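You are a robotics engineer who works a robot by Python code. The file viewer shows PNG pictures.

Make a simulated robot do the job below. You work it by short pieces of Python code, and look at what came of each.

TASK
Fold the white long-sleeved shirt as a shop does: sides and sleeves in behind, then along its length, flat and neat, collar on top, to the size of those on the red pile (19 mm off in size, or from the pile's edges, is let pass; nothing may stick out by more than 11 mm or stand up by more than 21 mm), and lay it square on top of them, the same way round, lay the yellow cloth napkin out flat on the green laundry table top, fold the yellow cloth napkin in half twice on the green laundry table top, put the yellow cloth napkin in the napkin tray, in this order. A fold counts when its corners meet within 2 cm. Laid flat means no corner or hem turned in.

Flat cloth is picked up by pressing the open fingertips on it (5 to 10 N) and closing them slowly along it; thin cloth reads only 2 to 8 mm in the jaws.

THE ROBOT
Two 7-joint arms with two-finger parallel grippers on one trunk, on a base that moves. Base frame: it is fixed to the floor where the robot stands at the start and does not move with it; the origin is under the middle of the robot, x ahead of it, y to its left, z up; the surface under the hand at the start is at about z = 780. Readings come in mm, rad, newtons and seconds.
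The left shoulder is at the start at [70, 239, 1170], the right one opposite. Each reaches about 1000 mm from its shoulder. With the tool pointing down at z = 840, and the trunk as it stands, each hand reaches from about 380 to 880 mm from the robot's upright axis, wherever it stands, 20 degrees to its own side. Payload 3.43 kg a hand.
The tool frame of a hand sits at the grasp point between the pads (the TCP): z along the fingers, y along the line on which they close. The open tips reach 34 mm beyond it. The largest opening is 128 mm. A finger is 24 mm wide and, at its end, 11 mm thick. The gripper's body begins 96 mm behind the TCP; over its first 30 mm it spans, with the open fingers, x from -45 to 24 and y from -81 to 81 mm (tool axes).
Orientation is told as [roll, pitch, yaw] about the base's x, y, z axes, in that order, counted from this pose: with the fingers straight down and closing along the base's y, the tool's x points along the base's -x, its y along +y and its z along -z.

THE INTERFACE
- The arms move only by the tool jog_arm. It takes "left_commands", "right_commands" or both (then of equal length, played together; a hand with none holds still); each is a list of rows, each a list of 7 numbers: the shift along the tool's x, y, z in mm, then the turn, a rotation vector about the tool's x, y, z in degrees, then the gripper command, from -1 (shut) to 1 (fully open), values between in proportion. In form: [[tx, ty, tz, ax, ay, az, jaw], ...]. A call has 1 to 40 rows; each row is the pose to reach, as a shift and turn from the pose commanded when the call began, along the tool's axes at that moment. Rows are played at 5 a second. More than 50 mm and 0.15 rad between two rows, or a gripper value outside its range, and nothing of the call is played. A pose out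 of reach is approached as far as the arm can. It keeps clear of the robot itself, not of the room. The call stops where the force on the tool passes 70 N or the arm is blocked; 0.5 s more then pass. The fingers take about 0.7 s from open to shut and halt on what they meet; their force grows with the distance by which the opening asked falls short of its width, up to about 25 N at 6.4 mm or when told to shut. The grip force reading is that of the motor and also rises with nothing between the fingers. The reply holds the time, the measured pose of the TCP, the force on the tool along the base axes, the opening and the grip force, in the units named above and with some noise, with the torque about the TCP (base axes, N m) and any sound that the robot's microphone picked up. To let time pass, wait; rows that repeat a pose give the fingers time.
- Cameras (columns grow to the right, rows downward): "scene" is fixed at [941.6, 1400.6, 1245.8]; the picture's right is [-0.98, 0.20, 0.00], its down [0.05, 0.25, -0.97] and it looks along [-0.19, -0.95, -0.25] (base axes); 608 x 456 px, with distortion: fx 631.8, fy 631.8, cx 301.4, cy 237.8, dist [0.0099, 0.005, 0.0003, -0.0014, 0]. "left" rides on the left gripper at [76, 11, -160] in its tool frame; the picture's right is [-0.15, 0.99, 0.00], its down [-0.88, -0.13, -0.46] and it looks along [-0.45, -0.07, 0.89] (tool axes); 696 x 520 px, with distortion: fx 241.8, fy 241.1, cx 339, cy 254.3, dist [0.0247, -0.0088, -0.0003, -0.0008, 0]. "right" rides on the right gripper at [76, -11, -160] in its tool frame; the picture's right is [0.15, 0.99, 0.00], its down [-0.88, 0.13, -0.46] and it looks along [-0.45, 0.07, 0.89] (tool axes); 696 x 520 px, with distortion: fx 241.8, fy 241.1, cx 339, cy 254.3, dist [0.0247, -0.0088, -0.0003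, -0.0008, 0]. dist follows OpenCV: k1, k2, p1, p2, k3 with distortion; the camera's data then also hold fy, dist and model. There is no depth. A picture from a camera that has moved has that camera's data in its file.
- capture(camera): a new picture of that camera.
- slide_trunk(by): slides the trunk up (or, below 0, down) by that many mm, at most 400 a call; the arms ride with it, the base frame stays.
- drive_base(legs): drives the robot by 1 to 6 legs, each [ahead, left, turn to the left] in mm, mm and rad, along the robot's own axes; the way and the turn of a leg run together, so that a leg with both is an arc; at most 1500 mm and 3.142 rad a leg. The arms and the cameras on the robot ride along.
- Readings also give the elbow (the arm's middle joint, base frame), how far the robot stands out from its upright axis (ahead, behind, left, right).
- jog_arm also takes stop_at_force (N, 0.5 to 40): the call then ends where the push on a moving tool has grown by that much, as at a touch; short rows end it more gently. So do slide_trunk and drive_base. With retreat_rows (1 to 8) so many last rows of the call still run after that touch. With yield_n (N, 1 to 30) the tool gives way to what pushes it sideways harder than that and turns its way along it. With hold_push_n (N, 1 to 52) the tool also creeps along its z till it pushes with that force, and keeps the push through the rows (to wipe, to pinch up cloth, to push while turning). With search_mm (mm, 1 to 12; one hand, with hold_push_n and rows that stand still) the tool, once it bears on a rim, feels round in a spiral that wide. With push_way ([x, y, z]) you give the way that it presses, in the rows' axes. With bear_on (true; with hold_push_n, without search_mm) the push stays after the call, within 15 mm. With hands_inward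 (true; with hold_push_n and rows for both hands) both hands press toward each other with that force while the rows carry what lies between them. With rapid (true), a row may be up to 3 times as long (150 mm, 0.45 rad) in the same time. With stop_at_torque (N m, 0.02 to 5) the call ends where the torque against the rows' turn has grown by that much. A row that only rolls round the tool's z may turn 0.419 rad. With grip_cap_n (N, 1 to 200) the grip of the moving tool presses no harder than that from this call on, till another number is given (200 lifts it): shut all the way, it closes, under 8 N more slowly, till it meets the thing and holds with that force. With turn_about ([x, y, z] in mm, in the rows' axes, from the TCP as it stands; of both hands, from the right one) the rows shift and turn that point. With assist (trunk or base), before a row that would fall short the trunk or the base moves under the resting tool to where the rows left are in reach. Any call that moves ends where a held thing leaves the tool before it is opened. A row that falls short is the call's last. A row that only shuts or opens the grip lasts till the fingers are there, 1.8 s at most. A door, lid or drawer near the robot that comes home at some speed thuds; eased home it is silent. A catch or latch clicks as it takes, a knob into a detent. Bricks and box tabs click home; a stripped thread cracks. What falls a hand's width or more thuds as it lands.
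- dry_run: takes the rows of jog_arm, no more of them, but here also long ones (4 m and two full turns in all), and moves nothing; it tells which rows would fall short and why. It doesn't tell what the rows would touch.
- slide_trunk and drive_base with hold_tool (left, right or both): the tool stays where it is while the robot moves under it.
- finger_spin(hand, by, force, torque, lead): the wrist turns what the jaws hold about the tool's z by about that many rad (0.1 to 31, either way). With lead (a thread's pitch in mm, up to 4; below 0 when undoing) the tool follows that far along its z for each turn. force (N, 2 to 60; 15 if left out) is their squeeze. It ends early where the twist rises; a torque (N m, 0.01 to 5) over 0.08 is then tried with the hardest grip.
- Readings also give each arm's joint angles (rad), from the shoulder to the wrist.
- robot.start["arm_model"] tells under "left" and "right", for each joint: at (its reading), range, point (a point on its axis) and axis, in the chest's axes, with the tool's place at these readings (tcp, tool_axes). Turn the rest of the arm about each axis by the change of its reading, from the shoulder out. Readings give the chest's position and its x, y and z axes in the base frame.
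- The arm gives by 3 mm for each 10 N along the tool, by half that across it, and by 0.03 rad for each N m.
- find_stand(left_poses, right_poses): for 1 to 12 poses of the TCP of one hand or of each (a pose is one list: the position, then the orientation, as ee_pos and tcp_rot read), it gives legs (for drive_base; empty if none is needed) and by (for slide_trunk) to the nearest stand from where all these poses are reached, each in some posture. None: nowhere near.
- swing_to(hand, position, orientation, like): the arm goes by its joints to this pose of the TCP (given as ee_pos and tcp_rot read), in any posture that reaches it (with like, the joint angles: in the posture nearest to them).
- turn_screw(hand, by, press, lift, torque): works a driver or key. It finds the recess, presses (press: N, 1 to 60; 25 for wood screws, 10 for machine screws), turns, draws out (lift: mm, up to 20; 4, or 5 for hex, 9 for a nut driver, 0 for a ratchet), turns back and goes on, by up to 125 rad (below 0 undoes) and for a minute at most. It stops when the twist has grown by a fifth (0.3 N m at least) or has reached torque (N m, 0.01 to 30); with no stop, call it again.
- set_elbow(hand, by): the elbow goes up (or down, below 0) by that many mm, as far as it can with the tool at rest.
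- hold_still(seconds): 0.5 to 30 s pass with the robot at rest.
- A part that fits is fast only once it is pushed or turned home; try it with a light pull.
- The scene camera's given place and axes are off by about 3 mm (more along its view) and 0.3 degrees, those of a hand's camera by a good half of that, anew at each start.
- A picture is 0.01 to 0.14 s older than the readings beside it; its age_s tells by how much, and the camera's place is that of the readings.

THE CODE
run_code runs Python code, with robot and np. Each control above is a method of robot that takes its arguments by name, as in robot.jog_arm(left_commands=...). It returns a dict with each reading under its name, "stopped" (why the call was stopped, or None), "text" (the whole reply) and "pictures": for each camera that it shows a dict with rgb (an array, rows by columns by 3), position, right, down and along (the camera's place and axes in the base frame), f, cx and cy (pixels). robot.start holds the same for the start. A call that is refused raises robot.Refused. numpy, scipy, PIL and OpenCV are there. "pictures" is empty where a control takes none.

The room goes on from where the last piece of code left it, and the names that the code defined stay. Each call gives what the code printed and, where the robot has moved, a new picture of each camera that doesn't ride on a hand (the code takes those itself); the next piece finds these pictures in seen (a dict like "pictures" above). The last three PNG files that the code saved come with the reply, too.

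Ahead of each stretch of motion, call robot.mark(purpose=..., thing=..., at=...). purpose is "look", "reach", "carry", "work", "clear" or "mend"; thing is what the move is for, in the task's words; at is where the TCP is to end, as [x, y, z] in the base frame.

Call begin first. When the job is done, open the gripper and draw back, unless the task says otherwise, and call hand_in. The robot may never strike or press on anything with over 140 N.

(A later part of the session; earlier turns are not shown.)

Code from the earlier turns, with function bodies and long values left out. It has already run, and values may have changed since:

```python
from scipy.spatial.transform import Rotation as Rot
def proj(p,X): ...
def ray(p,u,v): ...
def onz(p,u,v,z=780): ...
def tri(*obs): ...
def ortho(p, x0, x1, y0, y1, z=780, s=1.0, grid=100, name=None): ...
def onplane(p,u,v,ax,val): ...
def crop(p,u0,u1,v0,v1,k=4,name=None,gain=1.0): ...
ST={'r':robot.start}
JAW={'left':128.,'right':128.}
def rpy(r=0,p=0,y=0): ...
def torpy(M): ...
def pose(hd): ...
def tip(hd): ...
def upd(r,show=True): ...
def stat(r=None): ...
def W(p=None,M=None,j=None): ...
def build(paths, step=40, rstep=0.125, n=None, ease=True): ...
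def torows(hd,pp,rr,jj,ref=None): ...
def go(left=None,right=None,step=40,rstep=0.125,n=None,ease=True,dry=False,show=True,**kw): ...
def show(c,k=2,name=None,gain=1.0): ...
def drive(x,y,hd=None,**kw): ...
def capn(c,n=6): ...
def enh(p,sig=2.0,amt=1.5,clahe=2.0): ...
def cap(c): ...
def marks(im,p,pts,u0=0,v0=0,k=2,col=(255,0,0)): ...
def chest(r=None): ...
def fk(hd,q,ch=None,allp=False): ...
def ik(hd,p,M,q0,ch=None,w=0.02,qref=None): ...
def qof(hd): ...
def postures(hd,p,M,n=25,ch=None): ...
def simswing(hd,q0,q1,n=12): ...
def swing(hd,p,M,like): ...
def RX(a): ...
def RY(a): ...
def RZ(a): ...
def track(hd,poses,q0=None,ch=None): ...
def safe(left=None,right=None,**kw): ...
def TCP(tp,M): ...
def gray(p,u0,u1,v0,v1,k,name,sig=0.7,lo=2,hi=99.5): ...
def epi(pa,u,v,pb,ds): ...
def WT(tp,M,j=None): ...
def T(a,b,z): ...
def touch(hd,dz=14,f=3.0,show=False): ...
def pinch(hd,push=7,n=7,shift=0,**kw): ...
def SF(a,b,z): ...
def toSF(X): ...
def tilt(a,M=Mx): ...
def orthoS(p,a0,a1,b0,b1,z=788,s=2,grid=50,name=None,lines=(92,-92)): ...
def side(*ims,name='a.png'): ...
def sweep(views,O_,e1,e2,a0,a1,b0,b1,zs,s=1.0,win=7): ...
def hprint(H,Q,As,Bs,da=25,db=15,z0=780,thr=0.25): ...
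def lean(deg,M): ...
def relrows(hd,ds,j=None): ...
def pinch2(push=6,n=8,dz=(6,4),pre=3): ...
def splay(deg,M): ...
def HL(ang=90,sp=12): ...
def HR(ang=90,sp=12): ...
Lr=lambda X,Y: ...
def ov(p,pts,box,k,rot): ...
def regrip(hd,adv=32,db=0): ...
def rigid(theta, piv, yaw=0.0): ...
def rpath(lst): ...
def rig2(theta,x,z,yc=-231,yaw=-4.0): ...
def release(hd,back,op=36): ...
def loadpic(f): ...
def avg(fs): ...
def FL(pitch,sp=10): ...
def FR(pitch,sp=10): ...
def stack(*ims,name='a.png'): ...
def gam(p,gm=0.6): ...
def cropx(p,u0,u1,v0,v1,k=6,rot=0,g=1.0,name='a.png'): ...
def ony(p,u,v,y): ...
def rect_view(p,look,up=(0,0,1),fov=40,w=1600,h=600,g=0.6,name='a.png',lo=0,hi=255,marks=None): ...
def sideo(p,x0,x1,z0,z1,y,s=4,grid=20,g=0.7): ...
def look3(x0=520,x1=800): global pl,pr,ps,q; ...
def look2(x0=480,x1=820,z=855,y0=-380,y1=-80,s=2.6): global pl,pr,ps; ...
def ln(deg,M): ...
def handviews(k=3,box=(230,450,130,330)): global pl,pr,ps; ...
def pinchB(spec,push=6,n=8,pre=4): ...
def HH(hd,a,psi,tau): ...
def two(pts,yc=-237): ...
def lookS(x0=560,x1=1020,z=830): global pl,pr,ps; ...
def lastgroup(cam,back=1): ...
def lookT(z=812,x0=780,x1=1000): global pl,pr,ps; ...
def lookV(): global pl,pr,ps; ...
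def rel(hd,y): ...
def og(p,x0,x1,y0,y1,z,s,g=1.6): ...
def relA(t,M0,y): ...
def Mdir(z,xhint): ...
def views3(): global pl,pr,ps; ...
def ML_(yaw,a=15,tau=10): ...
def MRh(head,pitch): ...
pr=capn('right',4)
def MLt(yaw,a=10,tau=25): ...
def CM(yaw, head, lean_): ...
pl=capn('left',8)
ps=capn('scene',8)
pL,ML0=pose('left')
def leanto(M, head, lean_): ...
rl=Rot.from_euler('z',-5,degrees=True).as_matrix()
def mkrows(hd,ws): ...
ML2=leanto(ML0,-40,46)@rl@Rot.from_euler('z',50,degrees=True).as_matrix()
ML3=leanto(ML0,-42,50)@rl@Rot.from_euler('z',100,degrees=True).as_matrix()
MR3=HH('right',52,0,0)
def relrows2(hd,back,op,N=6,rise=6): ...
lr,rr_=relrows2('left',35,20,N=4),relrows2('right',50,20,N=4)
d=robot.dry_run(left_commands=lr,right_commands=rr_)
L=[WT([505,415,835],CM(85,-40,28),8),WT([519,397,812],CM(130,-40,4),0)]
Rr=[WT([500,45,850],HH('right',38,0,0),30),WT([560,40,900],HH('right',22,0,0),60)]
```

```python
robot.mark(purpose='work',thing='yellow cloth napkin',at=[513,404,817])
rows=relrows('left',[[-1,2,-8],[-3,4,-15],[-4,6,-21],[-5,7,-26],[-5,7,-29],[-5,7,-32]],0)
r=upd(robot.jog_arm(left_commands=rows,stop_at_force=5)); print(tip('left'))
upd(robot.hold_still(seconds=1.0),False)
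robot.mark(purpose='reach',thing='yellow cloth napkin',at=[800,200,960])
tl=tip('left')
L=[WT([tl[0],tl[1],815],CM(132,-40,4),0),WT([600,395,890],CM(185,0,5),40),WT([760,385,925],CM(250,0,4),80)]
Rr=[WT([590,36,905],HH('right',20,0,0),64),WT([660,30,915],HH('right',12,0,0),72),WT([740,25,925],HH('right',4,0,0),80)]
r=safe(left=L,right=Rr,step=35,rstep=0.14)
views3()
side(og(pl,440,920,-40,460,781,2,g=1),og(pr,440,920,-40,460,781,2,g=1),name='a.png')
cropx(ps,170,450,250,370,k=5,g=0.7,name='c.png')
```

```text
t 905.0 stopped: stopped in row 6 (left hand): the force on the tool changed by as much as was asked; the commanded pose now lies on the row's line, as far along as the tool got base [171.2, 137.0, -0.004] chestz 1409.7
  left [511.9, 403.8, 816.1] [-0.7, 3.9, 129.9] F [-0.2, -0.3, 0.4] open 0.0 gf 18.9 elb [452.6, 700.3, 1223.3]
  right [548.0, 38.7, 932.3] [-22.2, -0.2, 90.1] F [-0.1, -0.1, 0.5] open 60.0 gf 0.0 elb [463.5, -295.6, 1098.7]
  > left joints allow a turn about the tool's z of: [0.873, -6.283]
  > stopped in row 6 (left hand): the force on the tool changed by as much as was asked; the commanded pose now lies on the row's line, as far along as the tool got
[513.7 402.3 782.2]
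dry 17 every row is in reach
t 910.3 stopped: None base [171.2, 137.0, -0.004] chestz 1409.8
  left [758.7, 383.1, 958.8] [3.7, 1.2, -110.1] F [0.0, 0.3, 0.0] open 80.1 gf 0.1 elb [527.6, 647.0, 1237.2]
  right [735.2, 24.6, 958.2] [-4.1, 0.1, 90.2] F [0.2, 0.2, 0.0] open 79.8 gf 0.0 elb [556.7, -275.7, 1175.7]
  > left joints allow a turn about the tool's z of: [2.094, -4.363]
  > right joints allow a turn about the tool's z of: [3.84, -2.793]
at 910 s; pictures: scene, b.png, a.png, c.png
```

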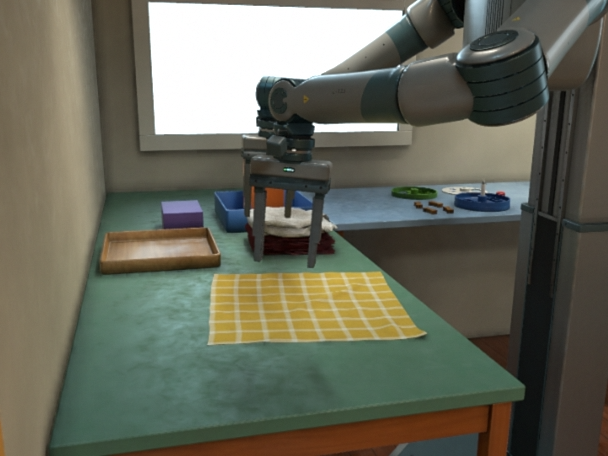

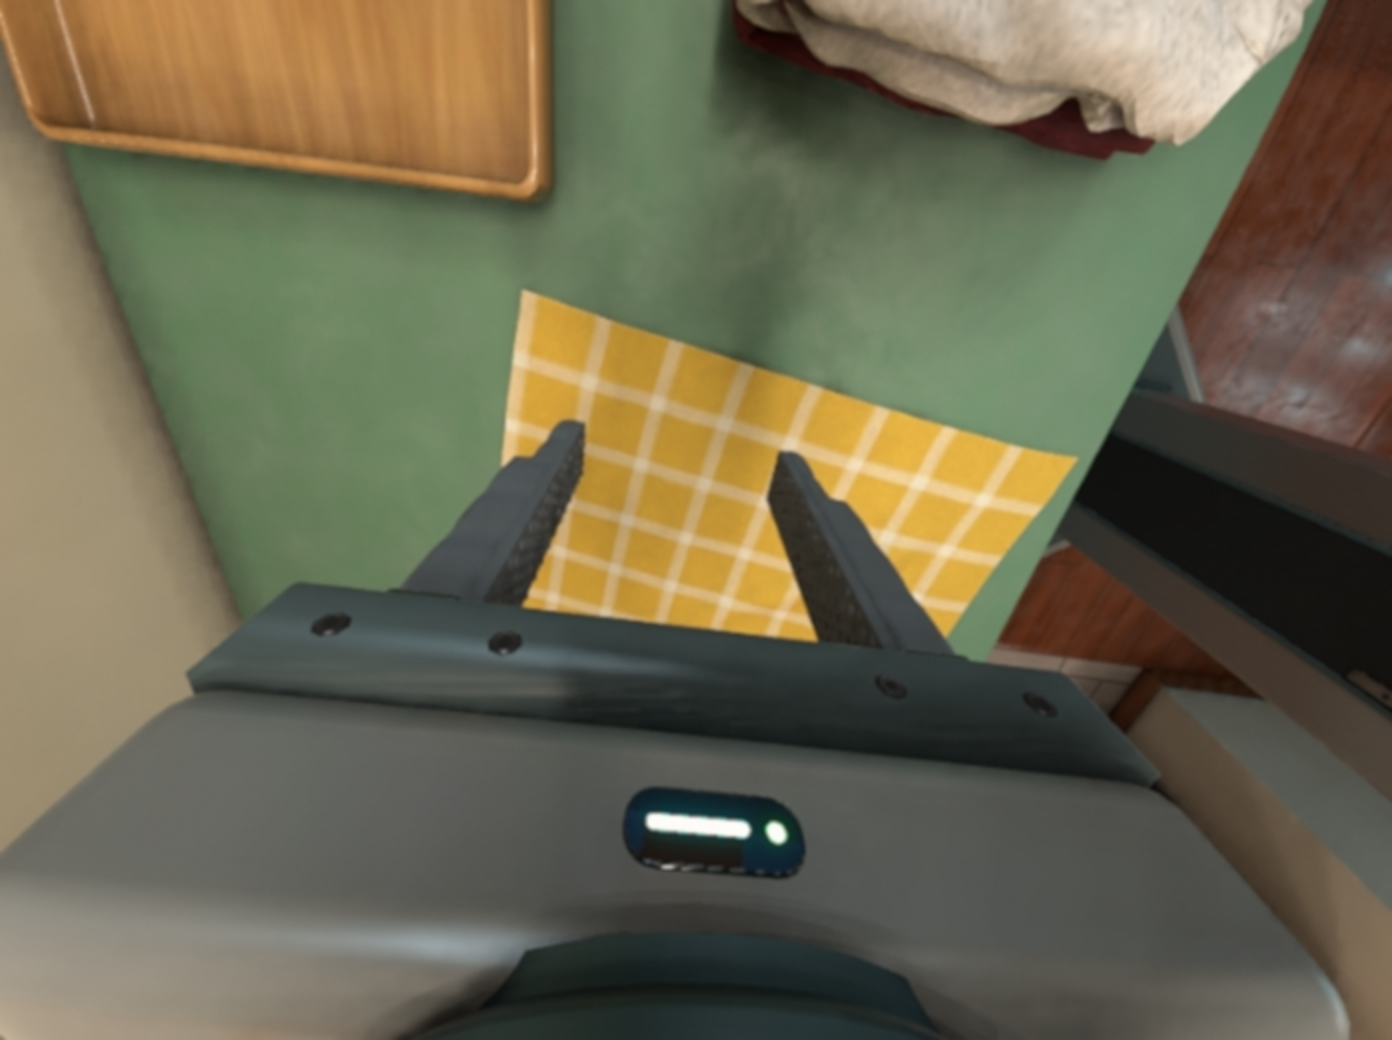

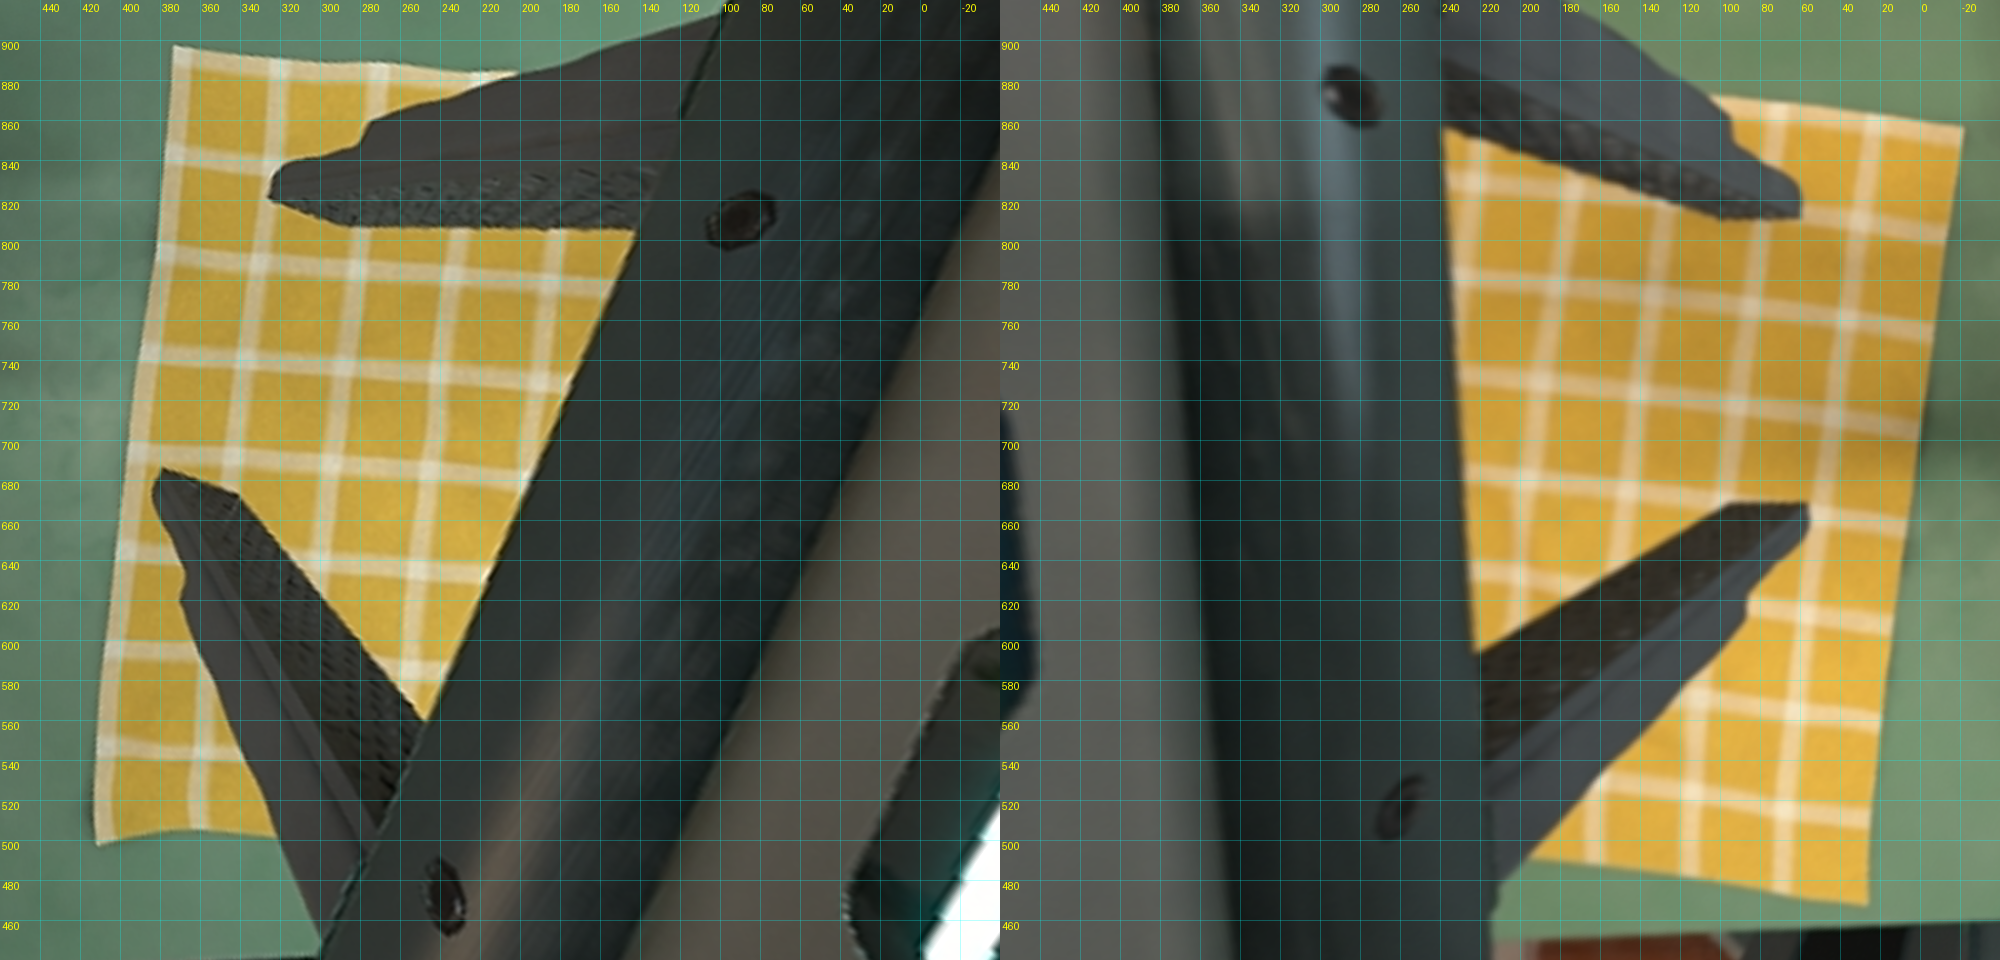

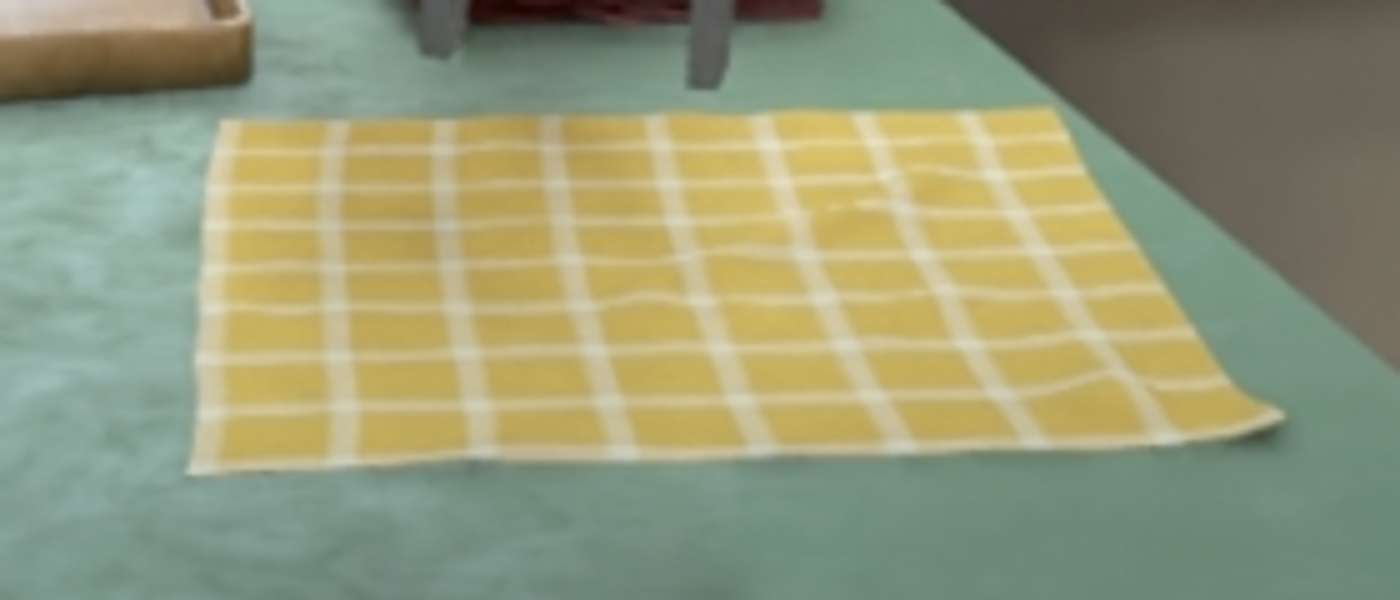

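```python
th_=np.radians(-6); uN=np.array([np.cos(th_),np.sin(th_),0]); vN=np.array([-np.sin(th_),np.cos(th_),0]); ez=np.array([0,0,1.])
Dn=np.array([897,373.5,780.]); Bn=np.array([857,-21.5,780.]); An=np.array([505,412,780.]); Cn=np.array([468,27,780.])
def NL(a,tw=0): return CM(-96+tw,-6,a)
def NR(a,tw=0): return CM(84+tw,-6,a)
gL=Dn-14*uN-13*vN; gR=Bn-14*uN+13*vN
robot.mark(purpose='reach',thing='yellow cloth napkin',at=[865,178,835])
r=safe(left=[WT(gL-25*uN+75*ez,NL(-3),50),WT(gL+20*ez,NL(-6),36)],right=[WT(gR-25*uN+75*ez,NR(-3),50),WT(gR+20*ez,NR(-6),36)],step=28)
print(tip('left'),gL,tip('right'),gR)
views3()
side(og(pl,830,930,320,420,781,7,g=1),og(pr,800,900,-60,40,781,7,g=1),name='a.png')
```

```text
dry 8 every row is in reach
t 913.8 stopped: None base [171.2, 137.0, -0.004] chestz 1409.3
  left [887.7, 362.5, 833.7] [-6.0, 0.2, -95.8] F [-0.1, -1.4, 0.3] open 36.4 gf 0.1 elb [605.2, 456.2, 1200.1]
  right [850.3, -8.1, 834.1] [6.0, -0.2, 83.7] F [0.0, -0.5, -1.1] open 35.7 gf 0.1 elb [588.7, -174.2, 1165.9]
  > left joints allow a turn about the tool's z of: [1.745, -4.363]
  > right joints allow a turn about the tool's z of: [4.538, -2.094]
[884.2 363.  799.9] [881.71782344 362.03461385 780.        ] [846.8  -7.6 800.3] [844.43556349  -7.10781687 780.        ]
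at 914 s; pictures: scene, b.png, a.png
```

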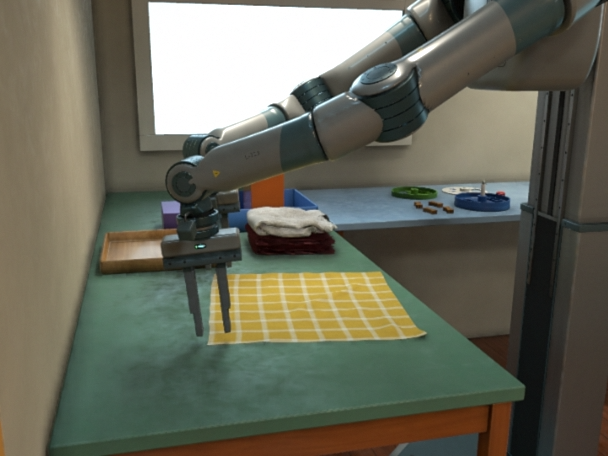

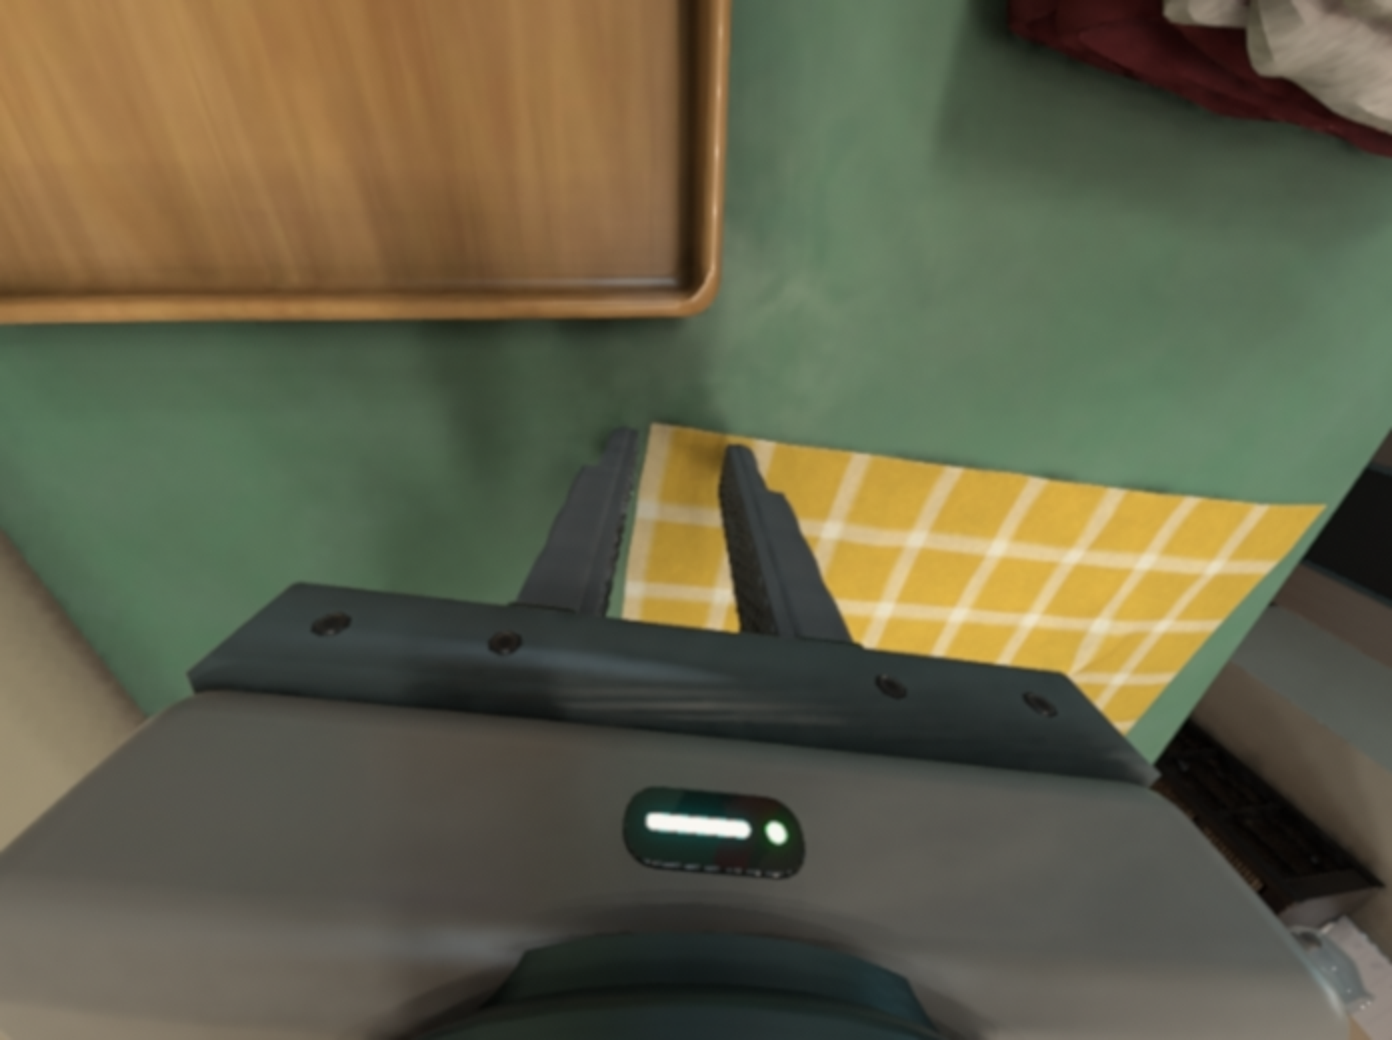

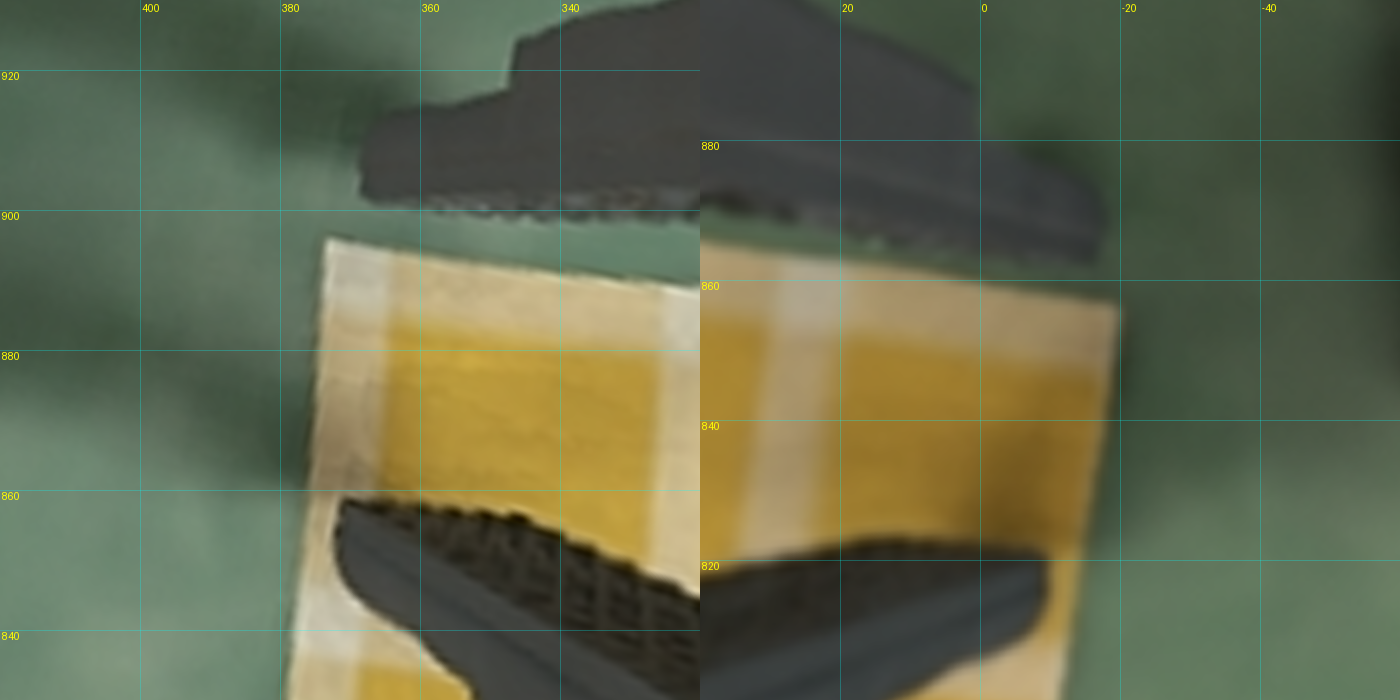

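```python
Dn=np.array([896,373.3,780.]); Bn=np.array([856.5,-19.7,780.])
gL=Dn-15*uN-13*vN; gR=Bn-15*uN+13*vN
robot.mark(purpose='reach',thing='yellow cloth napkin',at=[865,178,818])
r=go(left=[WT(gL+8*ez,NL(-6),36)],right=[WT(gR+8*ez,NR(-6),36)],step=6)
print(tip('left'),tip('right'))
pinchB({'left':(0,3,0),'right':(0,3,0)},push=5,n=7,pre=2)
print(tip('left'),tip('right'))
tL,tR=tip('left'),tip('right')
robot.mark(purpose='work',thing='yellow cloth napkin',at=[845,180,862])
r=go(left=[WT(tL-3*uN+15*ez,NL(-6),0),WT(tL-20*uN+45*ez,NL(-4),0)],right=[WT(tR-3*uN+15*ez,NR(-6),0),WT(tR-20*uN+45*ez,NR(-4),0)],step=14)
handviews(k=4)
cropx(ps,170,450,230,370,k=5,g=0.7,name='b.png')
```

```text
t 915.2 stopped: None base [171.2, 137.0, -0.004] chestz 1409.3
  left [879.7, 361.4, 822.4] [-6.0, 0.2, -95.8] F [0.5, 0.7, 0.1] open 36.4 gf 0.0 elb [605.1, 453.9, 1195.2]
  right [845.1, -5.7, 821.2] [5.9, -0.2, 84.2] F [-0.6, 0.4, 0.6] open 35.7 gf 0.1 elb [583.5, -170.4, 1162.2]
  > left joints allow a turn about the tool's z of: [1.745, -4.363]
  > right joints allow a turn about the tool's z of: [4.538, -2.094]
[876.2 361.9 788.6] [841.6  -5.2 787.4]
t 917.9 stopped: None base [171.2, 137.0, -0.004] chestz 1409.5
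  left [878.8, 363.8, 815.5] [-5.7, 0.2, -96.2] F [0.5, -0.7, 3.9] open 0.0 gf 19.8 elb [603.4, 449.0, 1190.9]
  right [844.8, -5.3, 816.0] [5.9, -0.1, 84.0] F [0.1, -0.5, 5.6] open 0.1 gf 19.8 elb [584.2, -160.6, 1162.0]
  > left joints allow a turn about the tool's z of: [1.571, -4.363]
  > right joints allow a turn about the tool's z of: [4.538, -2.094]
[875.5 364.3 781.7] [841.3  -4.9 782.2]
t 920.1 stopped: None base [171.2, 137.0, -0.004] chestz 1408.9
  left [860.0, 365.3, 857.6] [-4.4, -0.3, -95.8] F [-0.6, -0.3, 0.0] open 0.0 gf 19.9 elb [586.3, 515.9, 1199.1]
  right [823.7, -3.2, 860.5] [4.4, 0.2, 84.1] F [-0.6, -0.1, 0.4] open 0.1 gf 19.7 elb [573.3, -207.7, 1160.9]
  > left joints allow a turn about the tool's z of: [1.92, -4.887]
  > right joints allow a turn about the tool's z of: [4.363, -2.269]
at 920 s; pictures: scene, c.png, b.png
```

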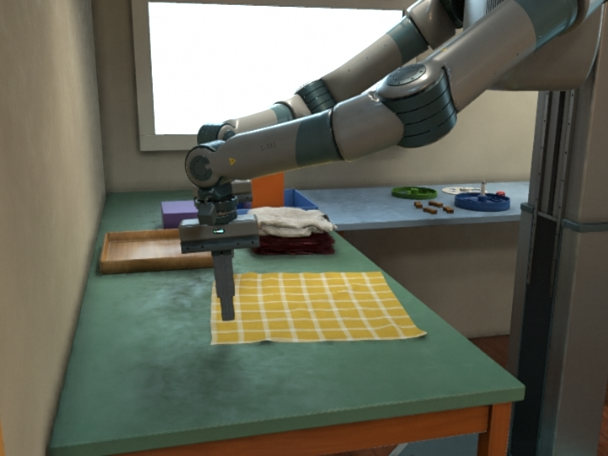

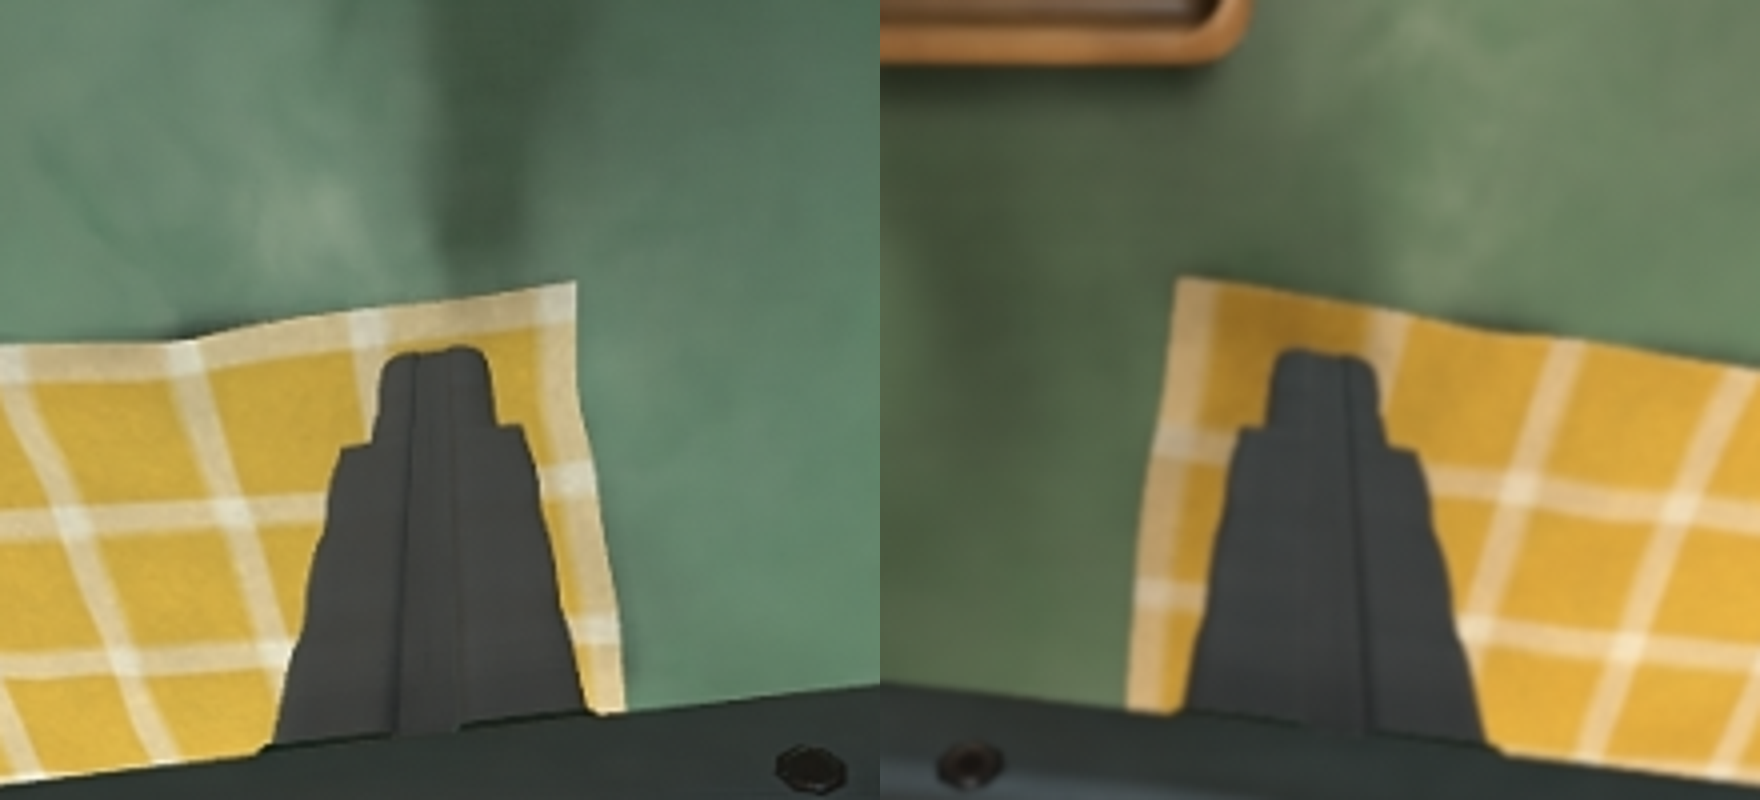

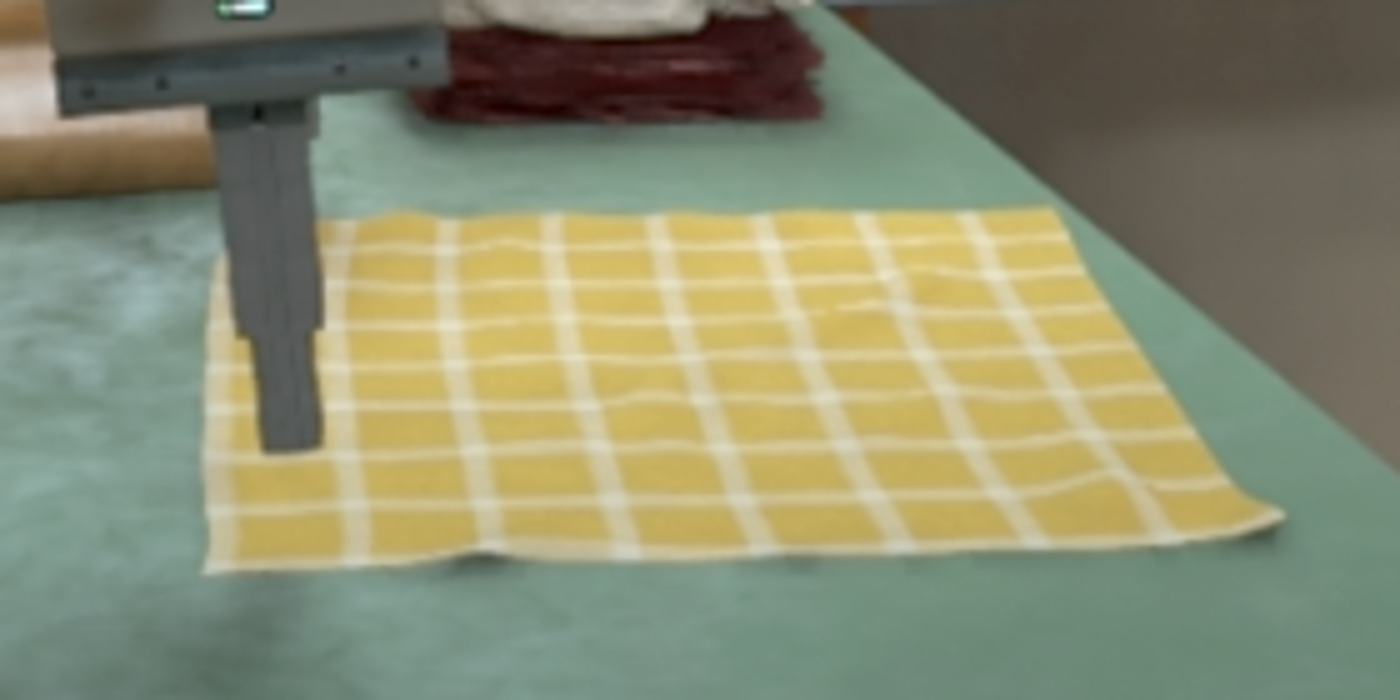

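```python
side(og(pl,830,930,320,420,781,7,g=1),og(pr,800,900,-60,40,781,7,g=1),name='a.png')
print(onz(pl,230+577/4,130+281/4,781),onz(pr,230+(1178-880)/4,130+276/4,781))
```

```text
[890.8 372.2 781. ] [852.7 -17.4 781. ]
at 920 s; pictures: a.png
```

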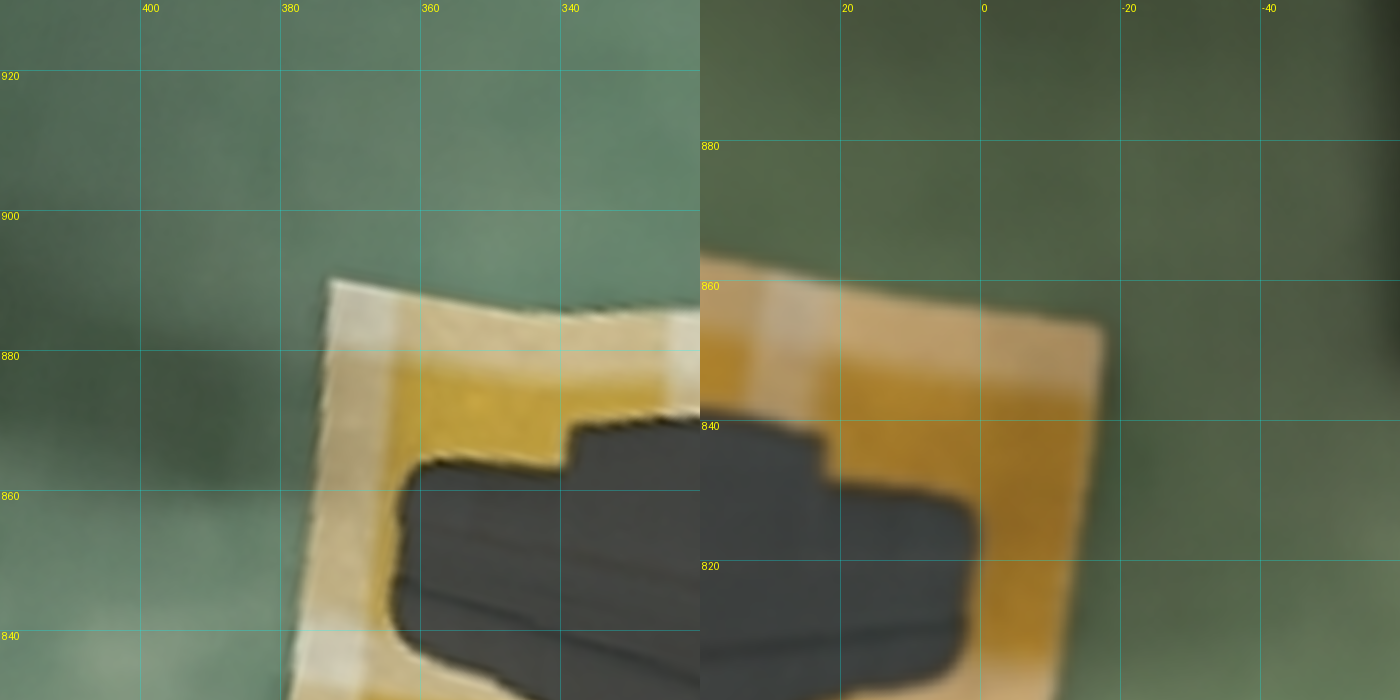

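```python
Dn=np.array([890.3,373,780.]); Bn=np.array([853.3,-17.5,780.])
dL=(uN+vN)/np.sqrt(2); dR=(uN-vN)/np.sqrt(2)
gL=Dn-26*dL; gR=Bn-26*dR
MLp=rpy(0,0,-51); MRp=rpy(0,0,39)
robot.mark(purpose='mend',thing='yellow cloth napkin',at=[853,178,825])
r=safe(left=[WT(gL+10*ez,MLp,32)],right=[WT(gR+10*ez,MRp,32)],step=12,rstep=0.13)
print(tip('left'),gL,tip('right'),gR)
handviews(k=4)
side(og(pl,830,930,320,420,781,7,g=1),og(pr,790,890,-60,40,781,7,g=1),name='a.png')
```

```text
dry 8 every row is in reach
t 922.5 stopped: None base [171.2, 137.0, -0.004] chestz 1410.7
  left [870.1, 355.8, 824.6] [0.1, -0.2, -51.2] F [0.1, 0.0, -0.1] open 31.9 gf 0.0 elb [578.0, 494.9, 1171.3]
  right [837.9, 3.4, 822.6] [-0.1, -0.2, 39.2] F [0.7, 0.5, 0.8] open 31.8 gf 0.1 elb [557.1, -181.1, 1130.8]
  > left joints allow a turn about the tool's z of: [2.618, -4.189]
  > right joints allow a turn about the tool's z of: [3.665, -3.142]
[870.2 355.8 790.6] [870.094205   356.63766983 780.        ] [838.    3.5 788.6] [836.93766983   2.705795   780.        ]
at 923 s; pictures: scene, c.png, a.png
```

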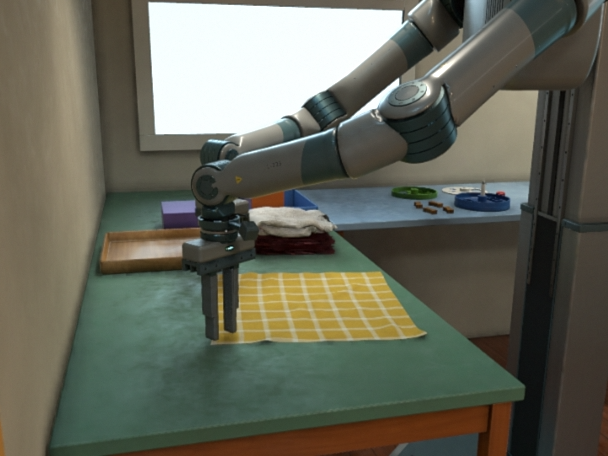

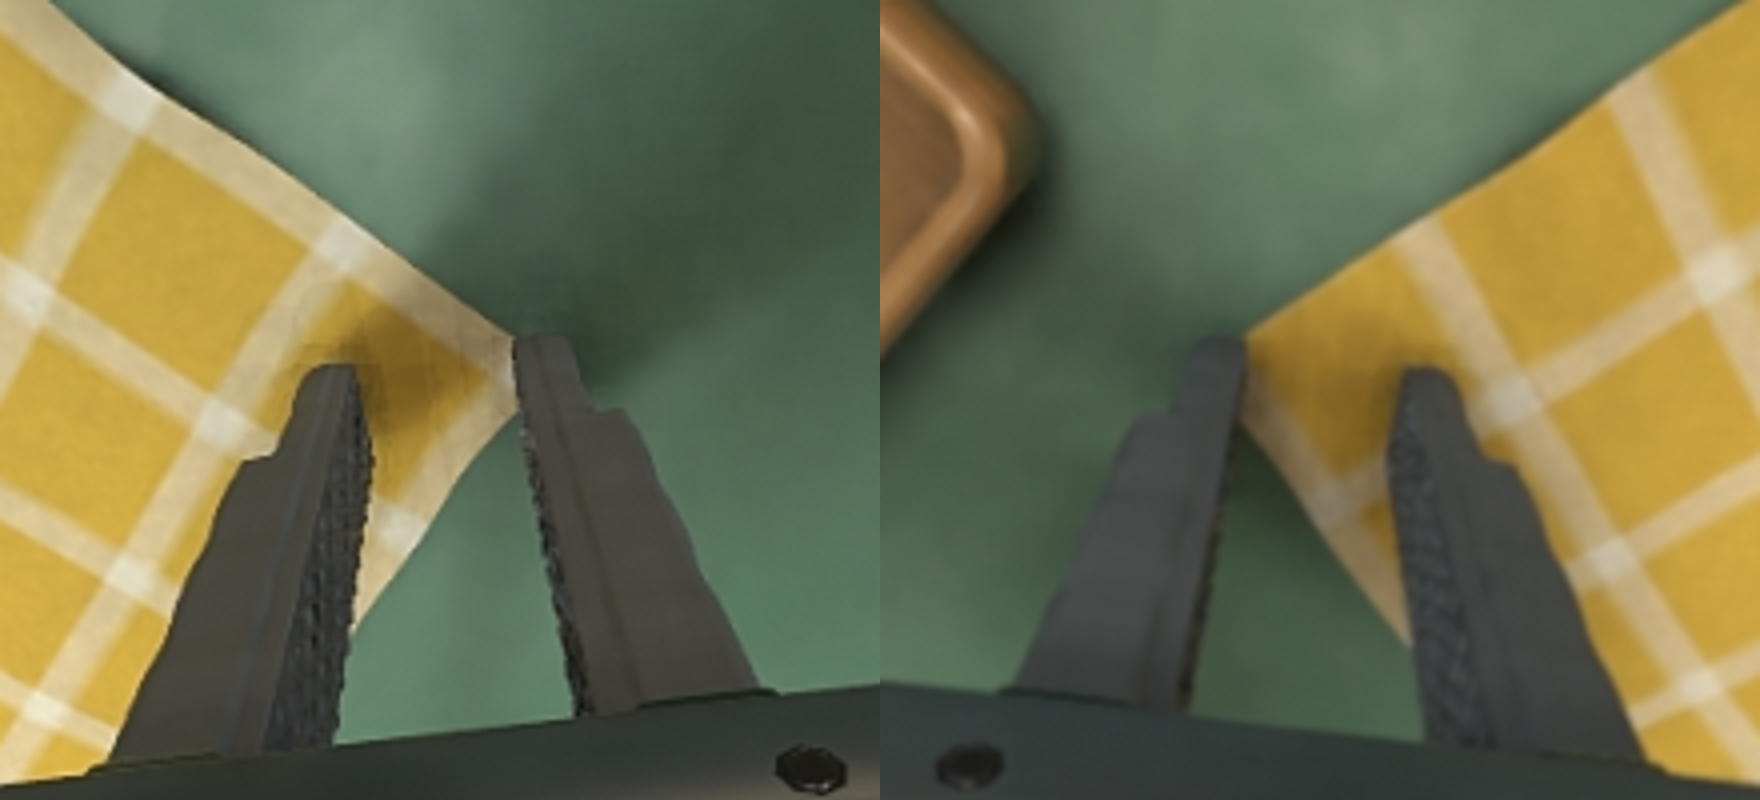

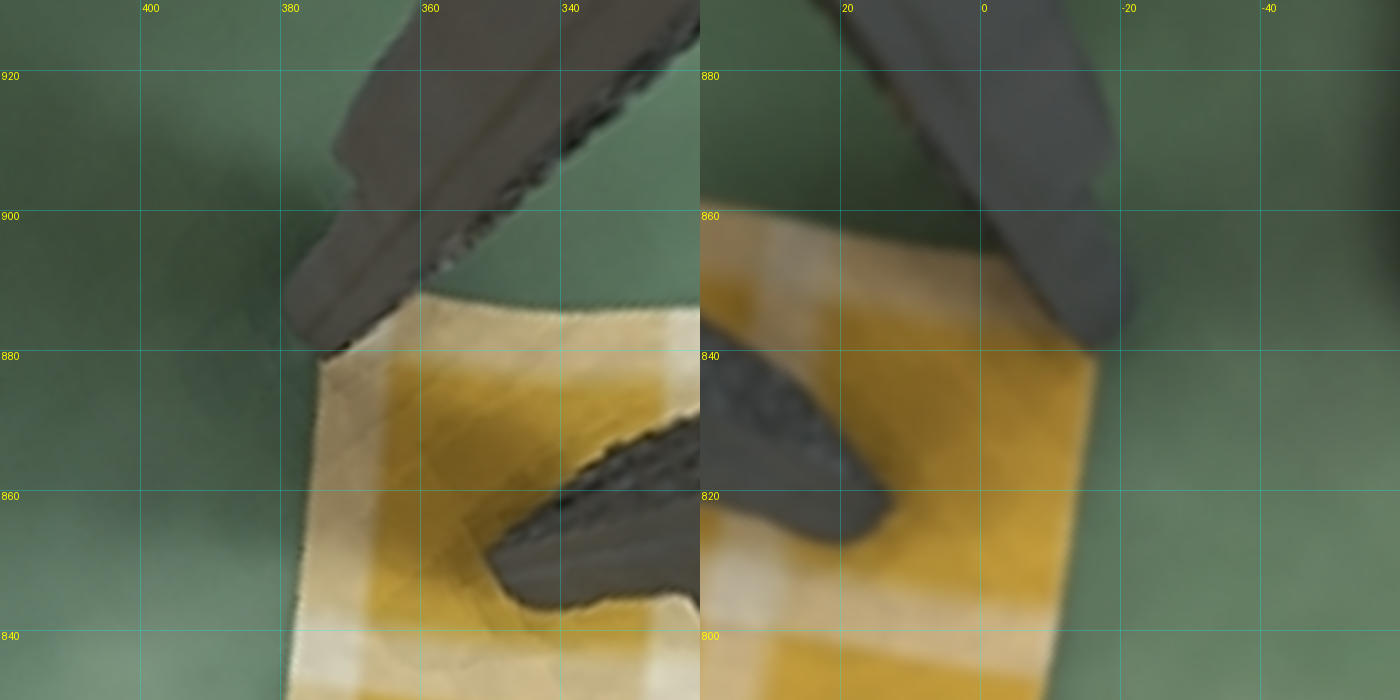

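```python
robot.mark(purpose='reach',thing='yellow cloth napkin',at=[843,180,816])
pinchB({'left':(-1,8,-15),'right':(1,6,15)},push=8,n=9,pre=4)
print(tip('left'),tip('right'))
handviews(k=4)
```

```text
t 925.8 stopped: None base [171.2, 137.0, -0.004] chestz 1410.2
  left [857.8, 346.3, 815.2] [0.5, -0.3, -51.2] F [2.3, 0.7, 8.4] open 0.0 gf 7.5 elb [569.7, 498.5, 1162.8]
  right [828.9, 16.1, 814.5] [-0.5, -0.4, 39.0] F [1.6, -0.6, 9.0] open 1.9 gf 22.4 elb [554.1, -176.0, 1126.5]
  > left joints allow a turn about the tool's z of: [2.793, -4.014]
  > right joints allow a turn about the tool's z of: [3.491, -3.142]
[858.1 346.4 781.2] [829.3  16.  780.5]
at 926 s; pictures: scene, c.png
```

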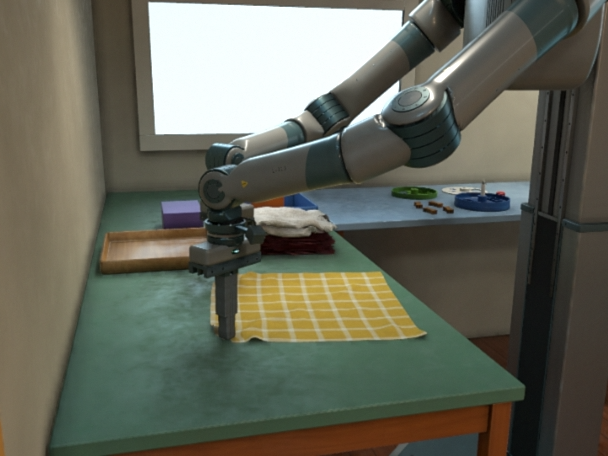

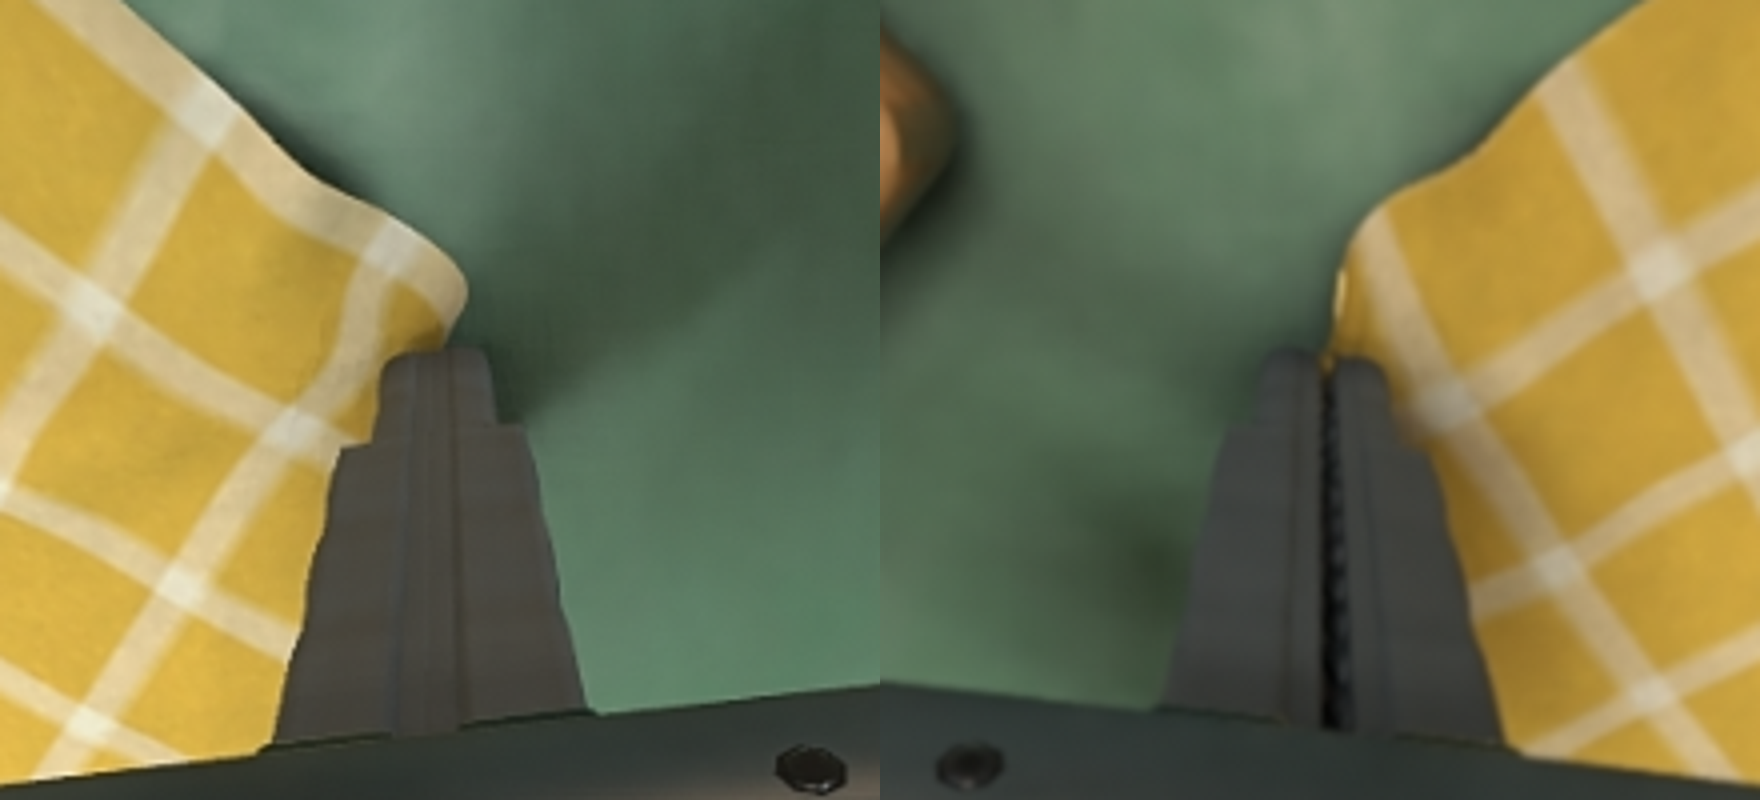

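```python
tL,tR=tip('left'),tip('right')
robot.mark(purpose='work',thing='yellow cloth napkin',at=[843,180,834])
r=go(left=[WT(tL+18*ez,MLp,0)],right=[WT(tR+18*ez,MRp,0)],step=8)
handviews(k=4)
cropx(ps,180,290,290,360,k=10,g=0.7,name='b.png')
side(og(pl,800,900,300,400,781,7,g=1),og(pr,780,880,-40,60,781,7,g=1),name='a.png')
```

```text
t 927.1 stopped: None base [171.2, 137.0, -0.004] chestz 1411.1
  left [858.4, 347.8, 828.1] [-0.4, 0.2, -51.1] F [0.0, 0.6, -1.5] open 0.0 gf 7.7 elb [574.2, 504.8, 1170.6]
  right [828.7, 16.0, 829.7] [0.2, 0.2, 39.1] F [-0.7, 0.2, 0.1] open 1.9 gf 22.5 elb [552.9, -181.1, 1130.1]
  > left joints allow a turn about the tool's z of: [2.793, -4.014]
  > right joints allow a turn about the tool's z of: [3.491, -3.142]
at 927 s; pictures: scene, c.png, b.png, a.png
```

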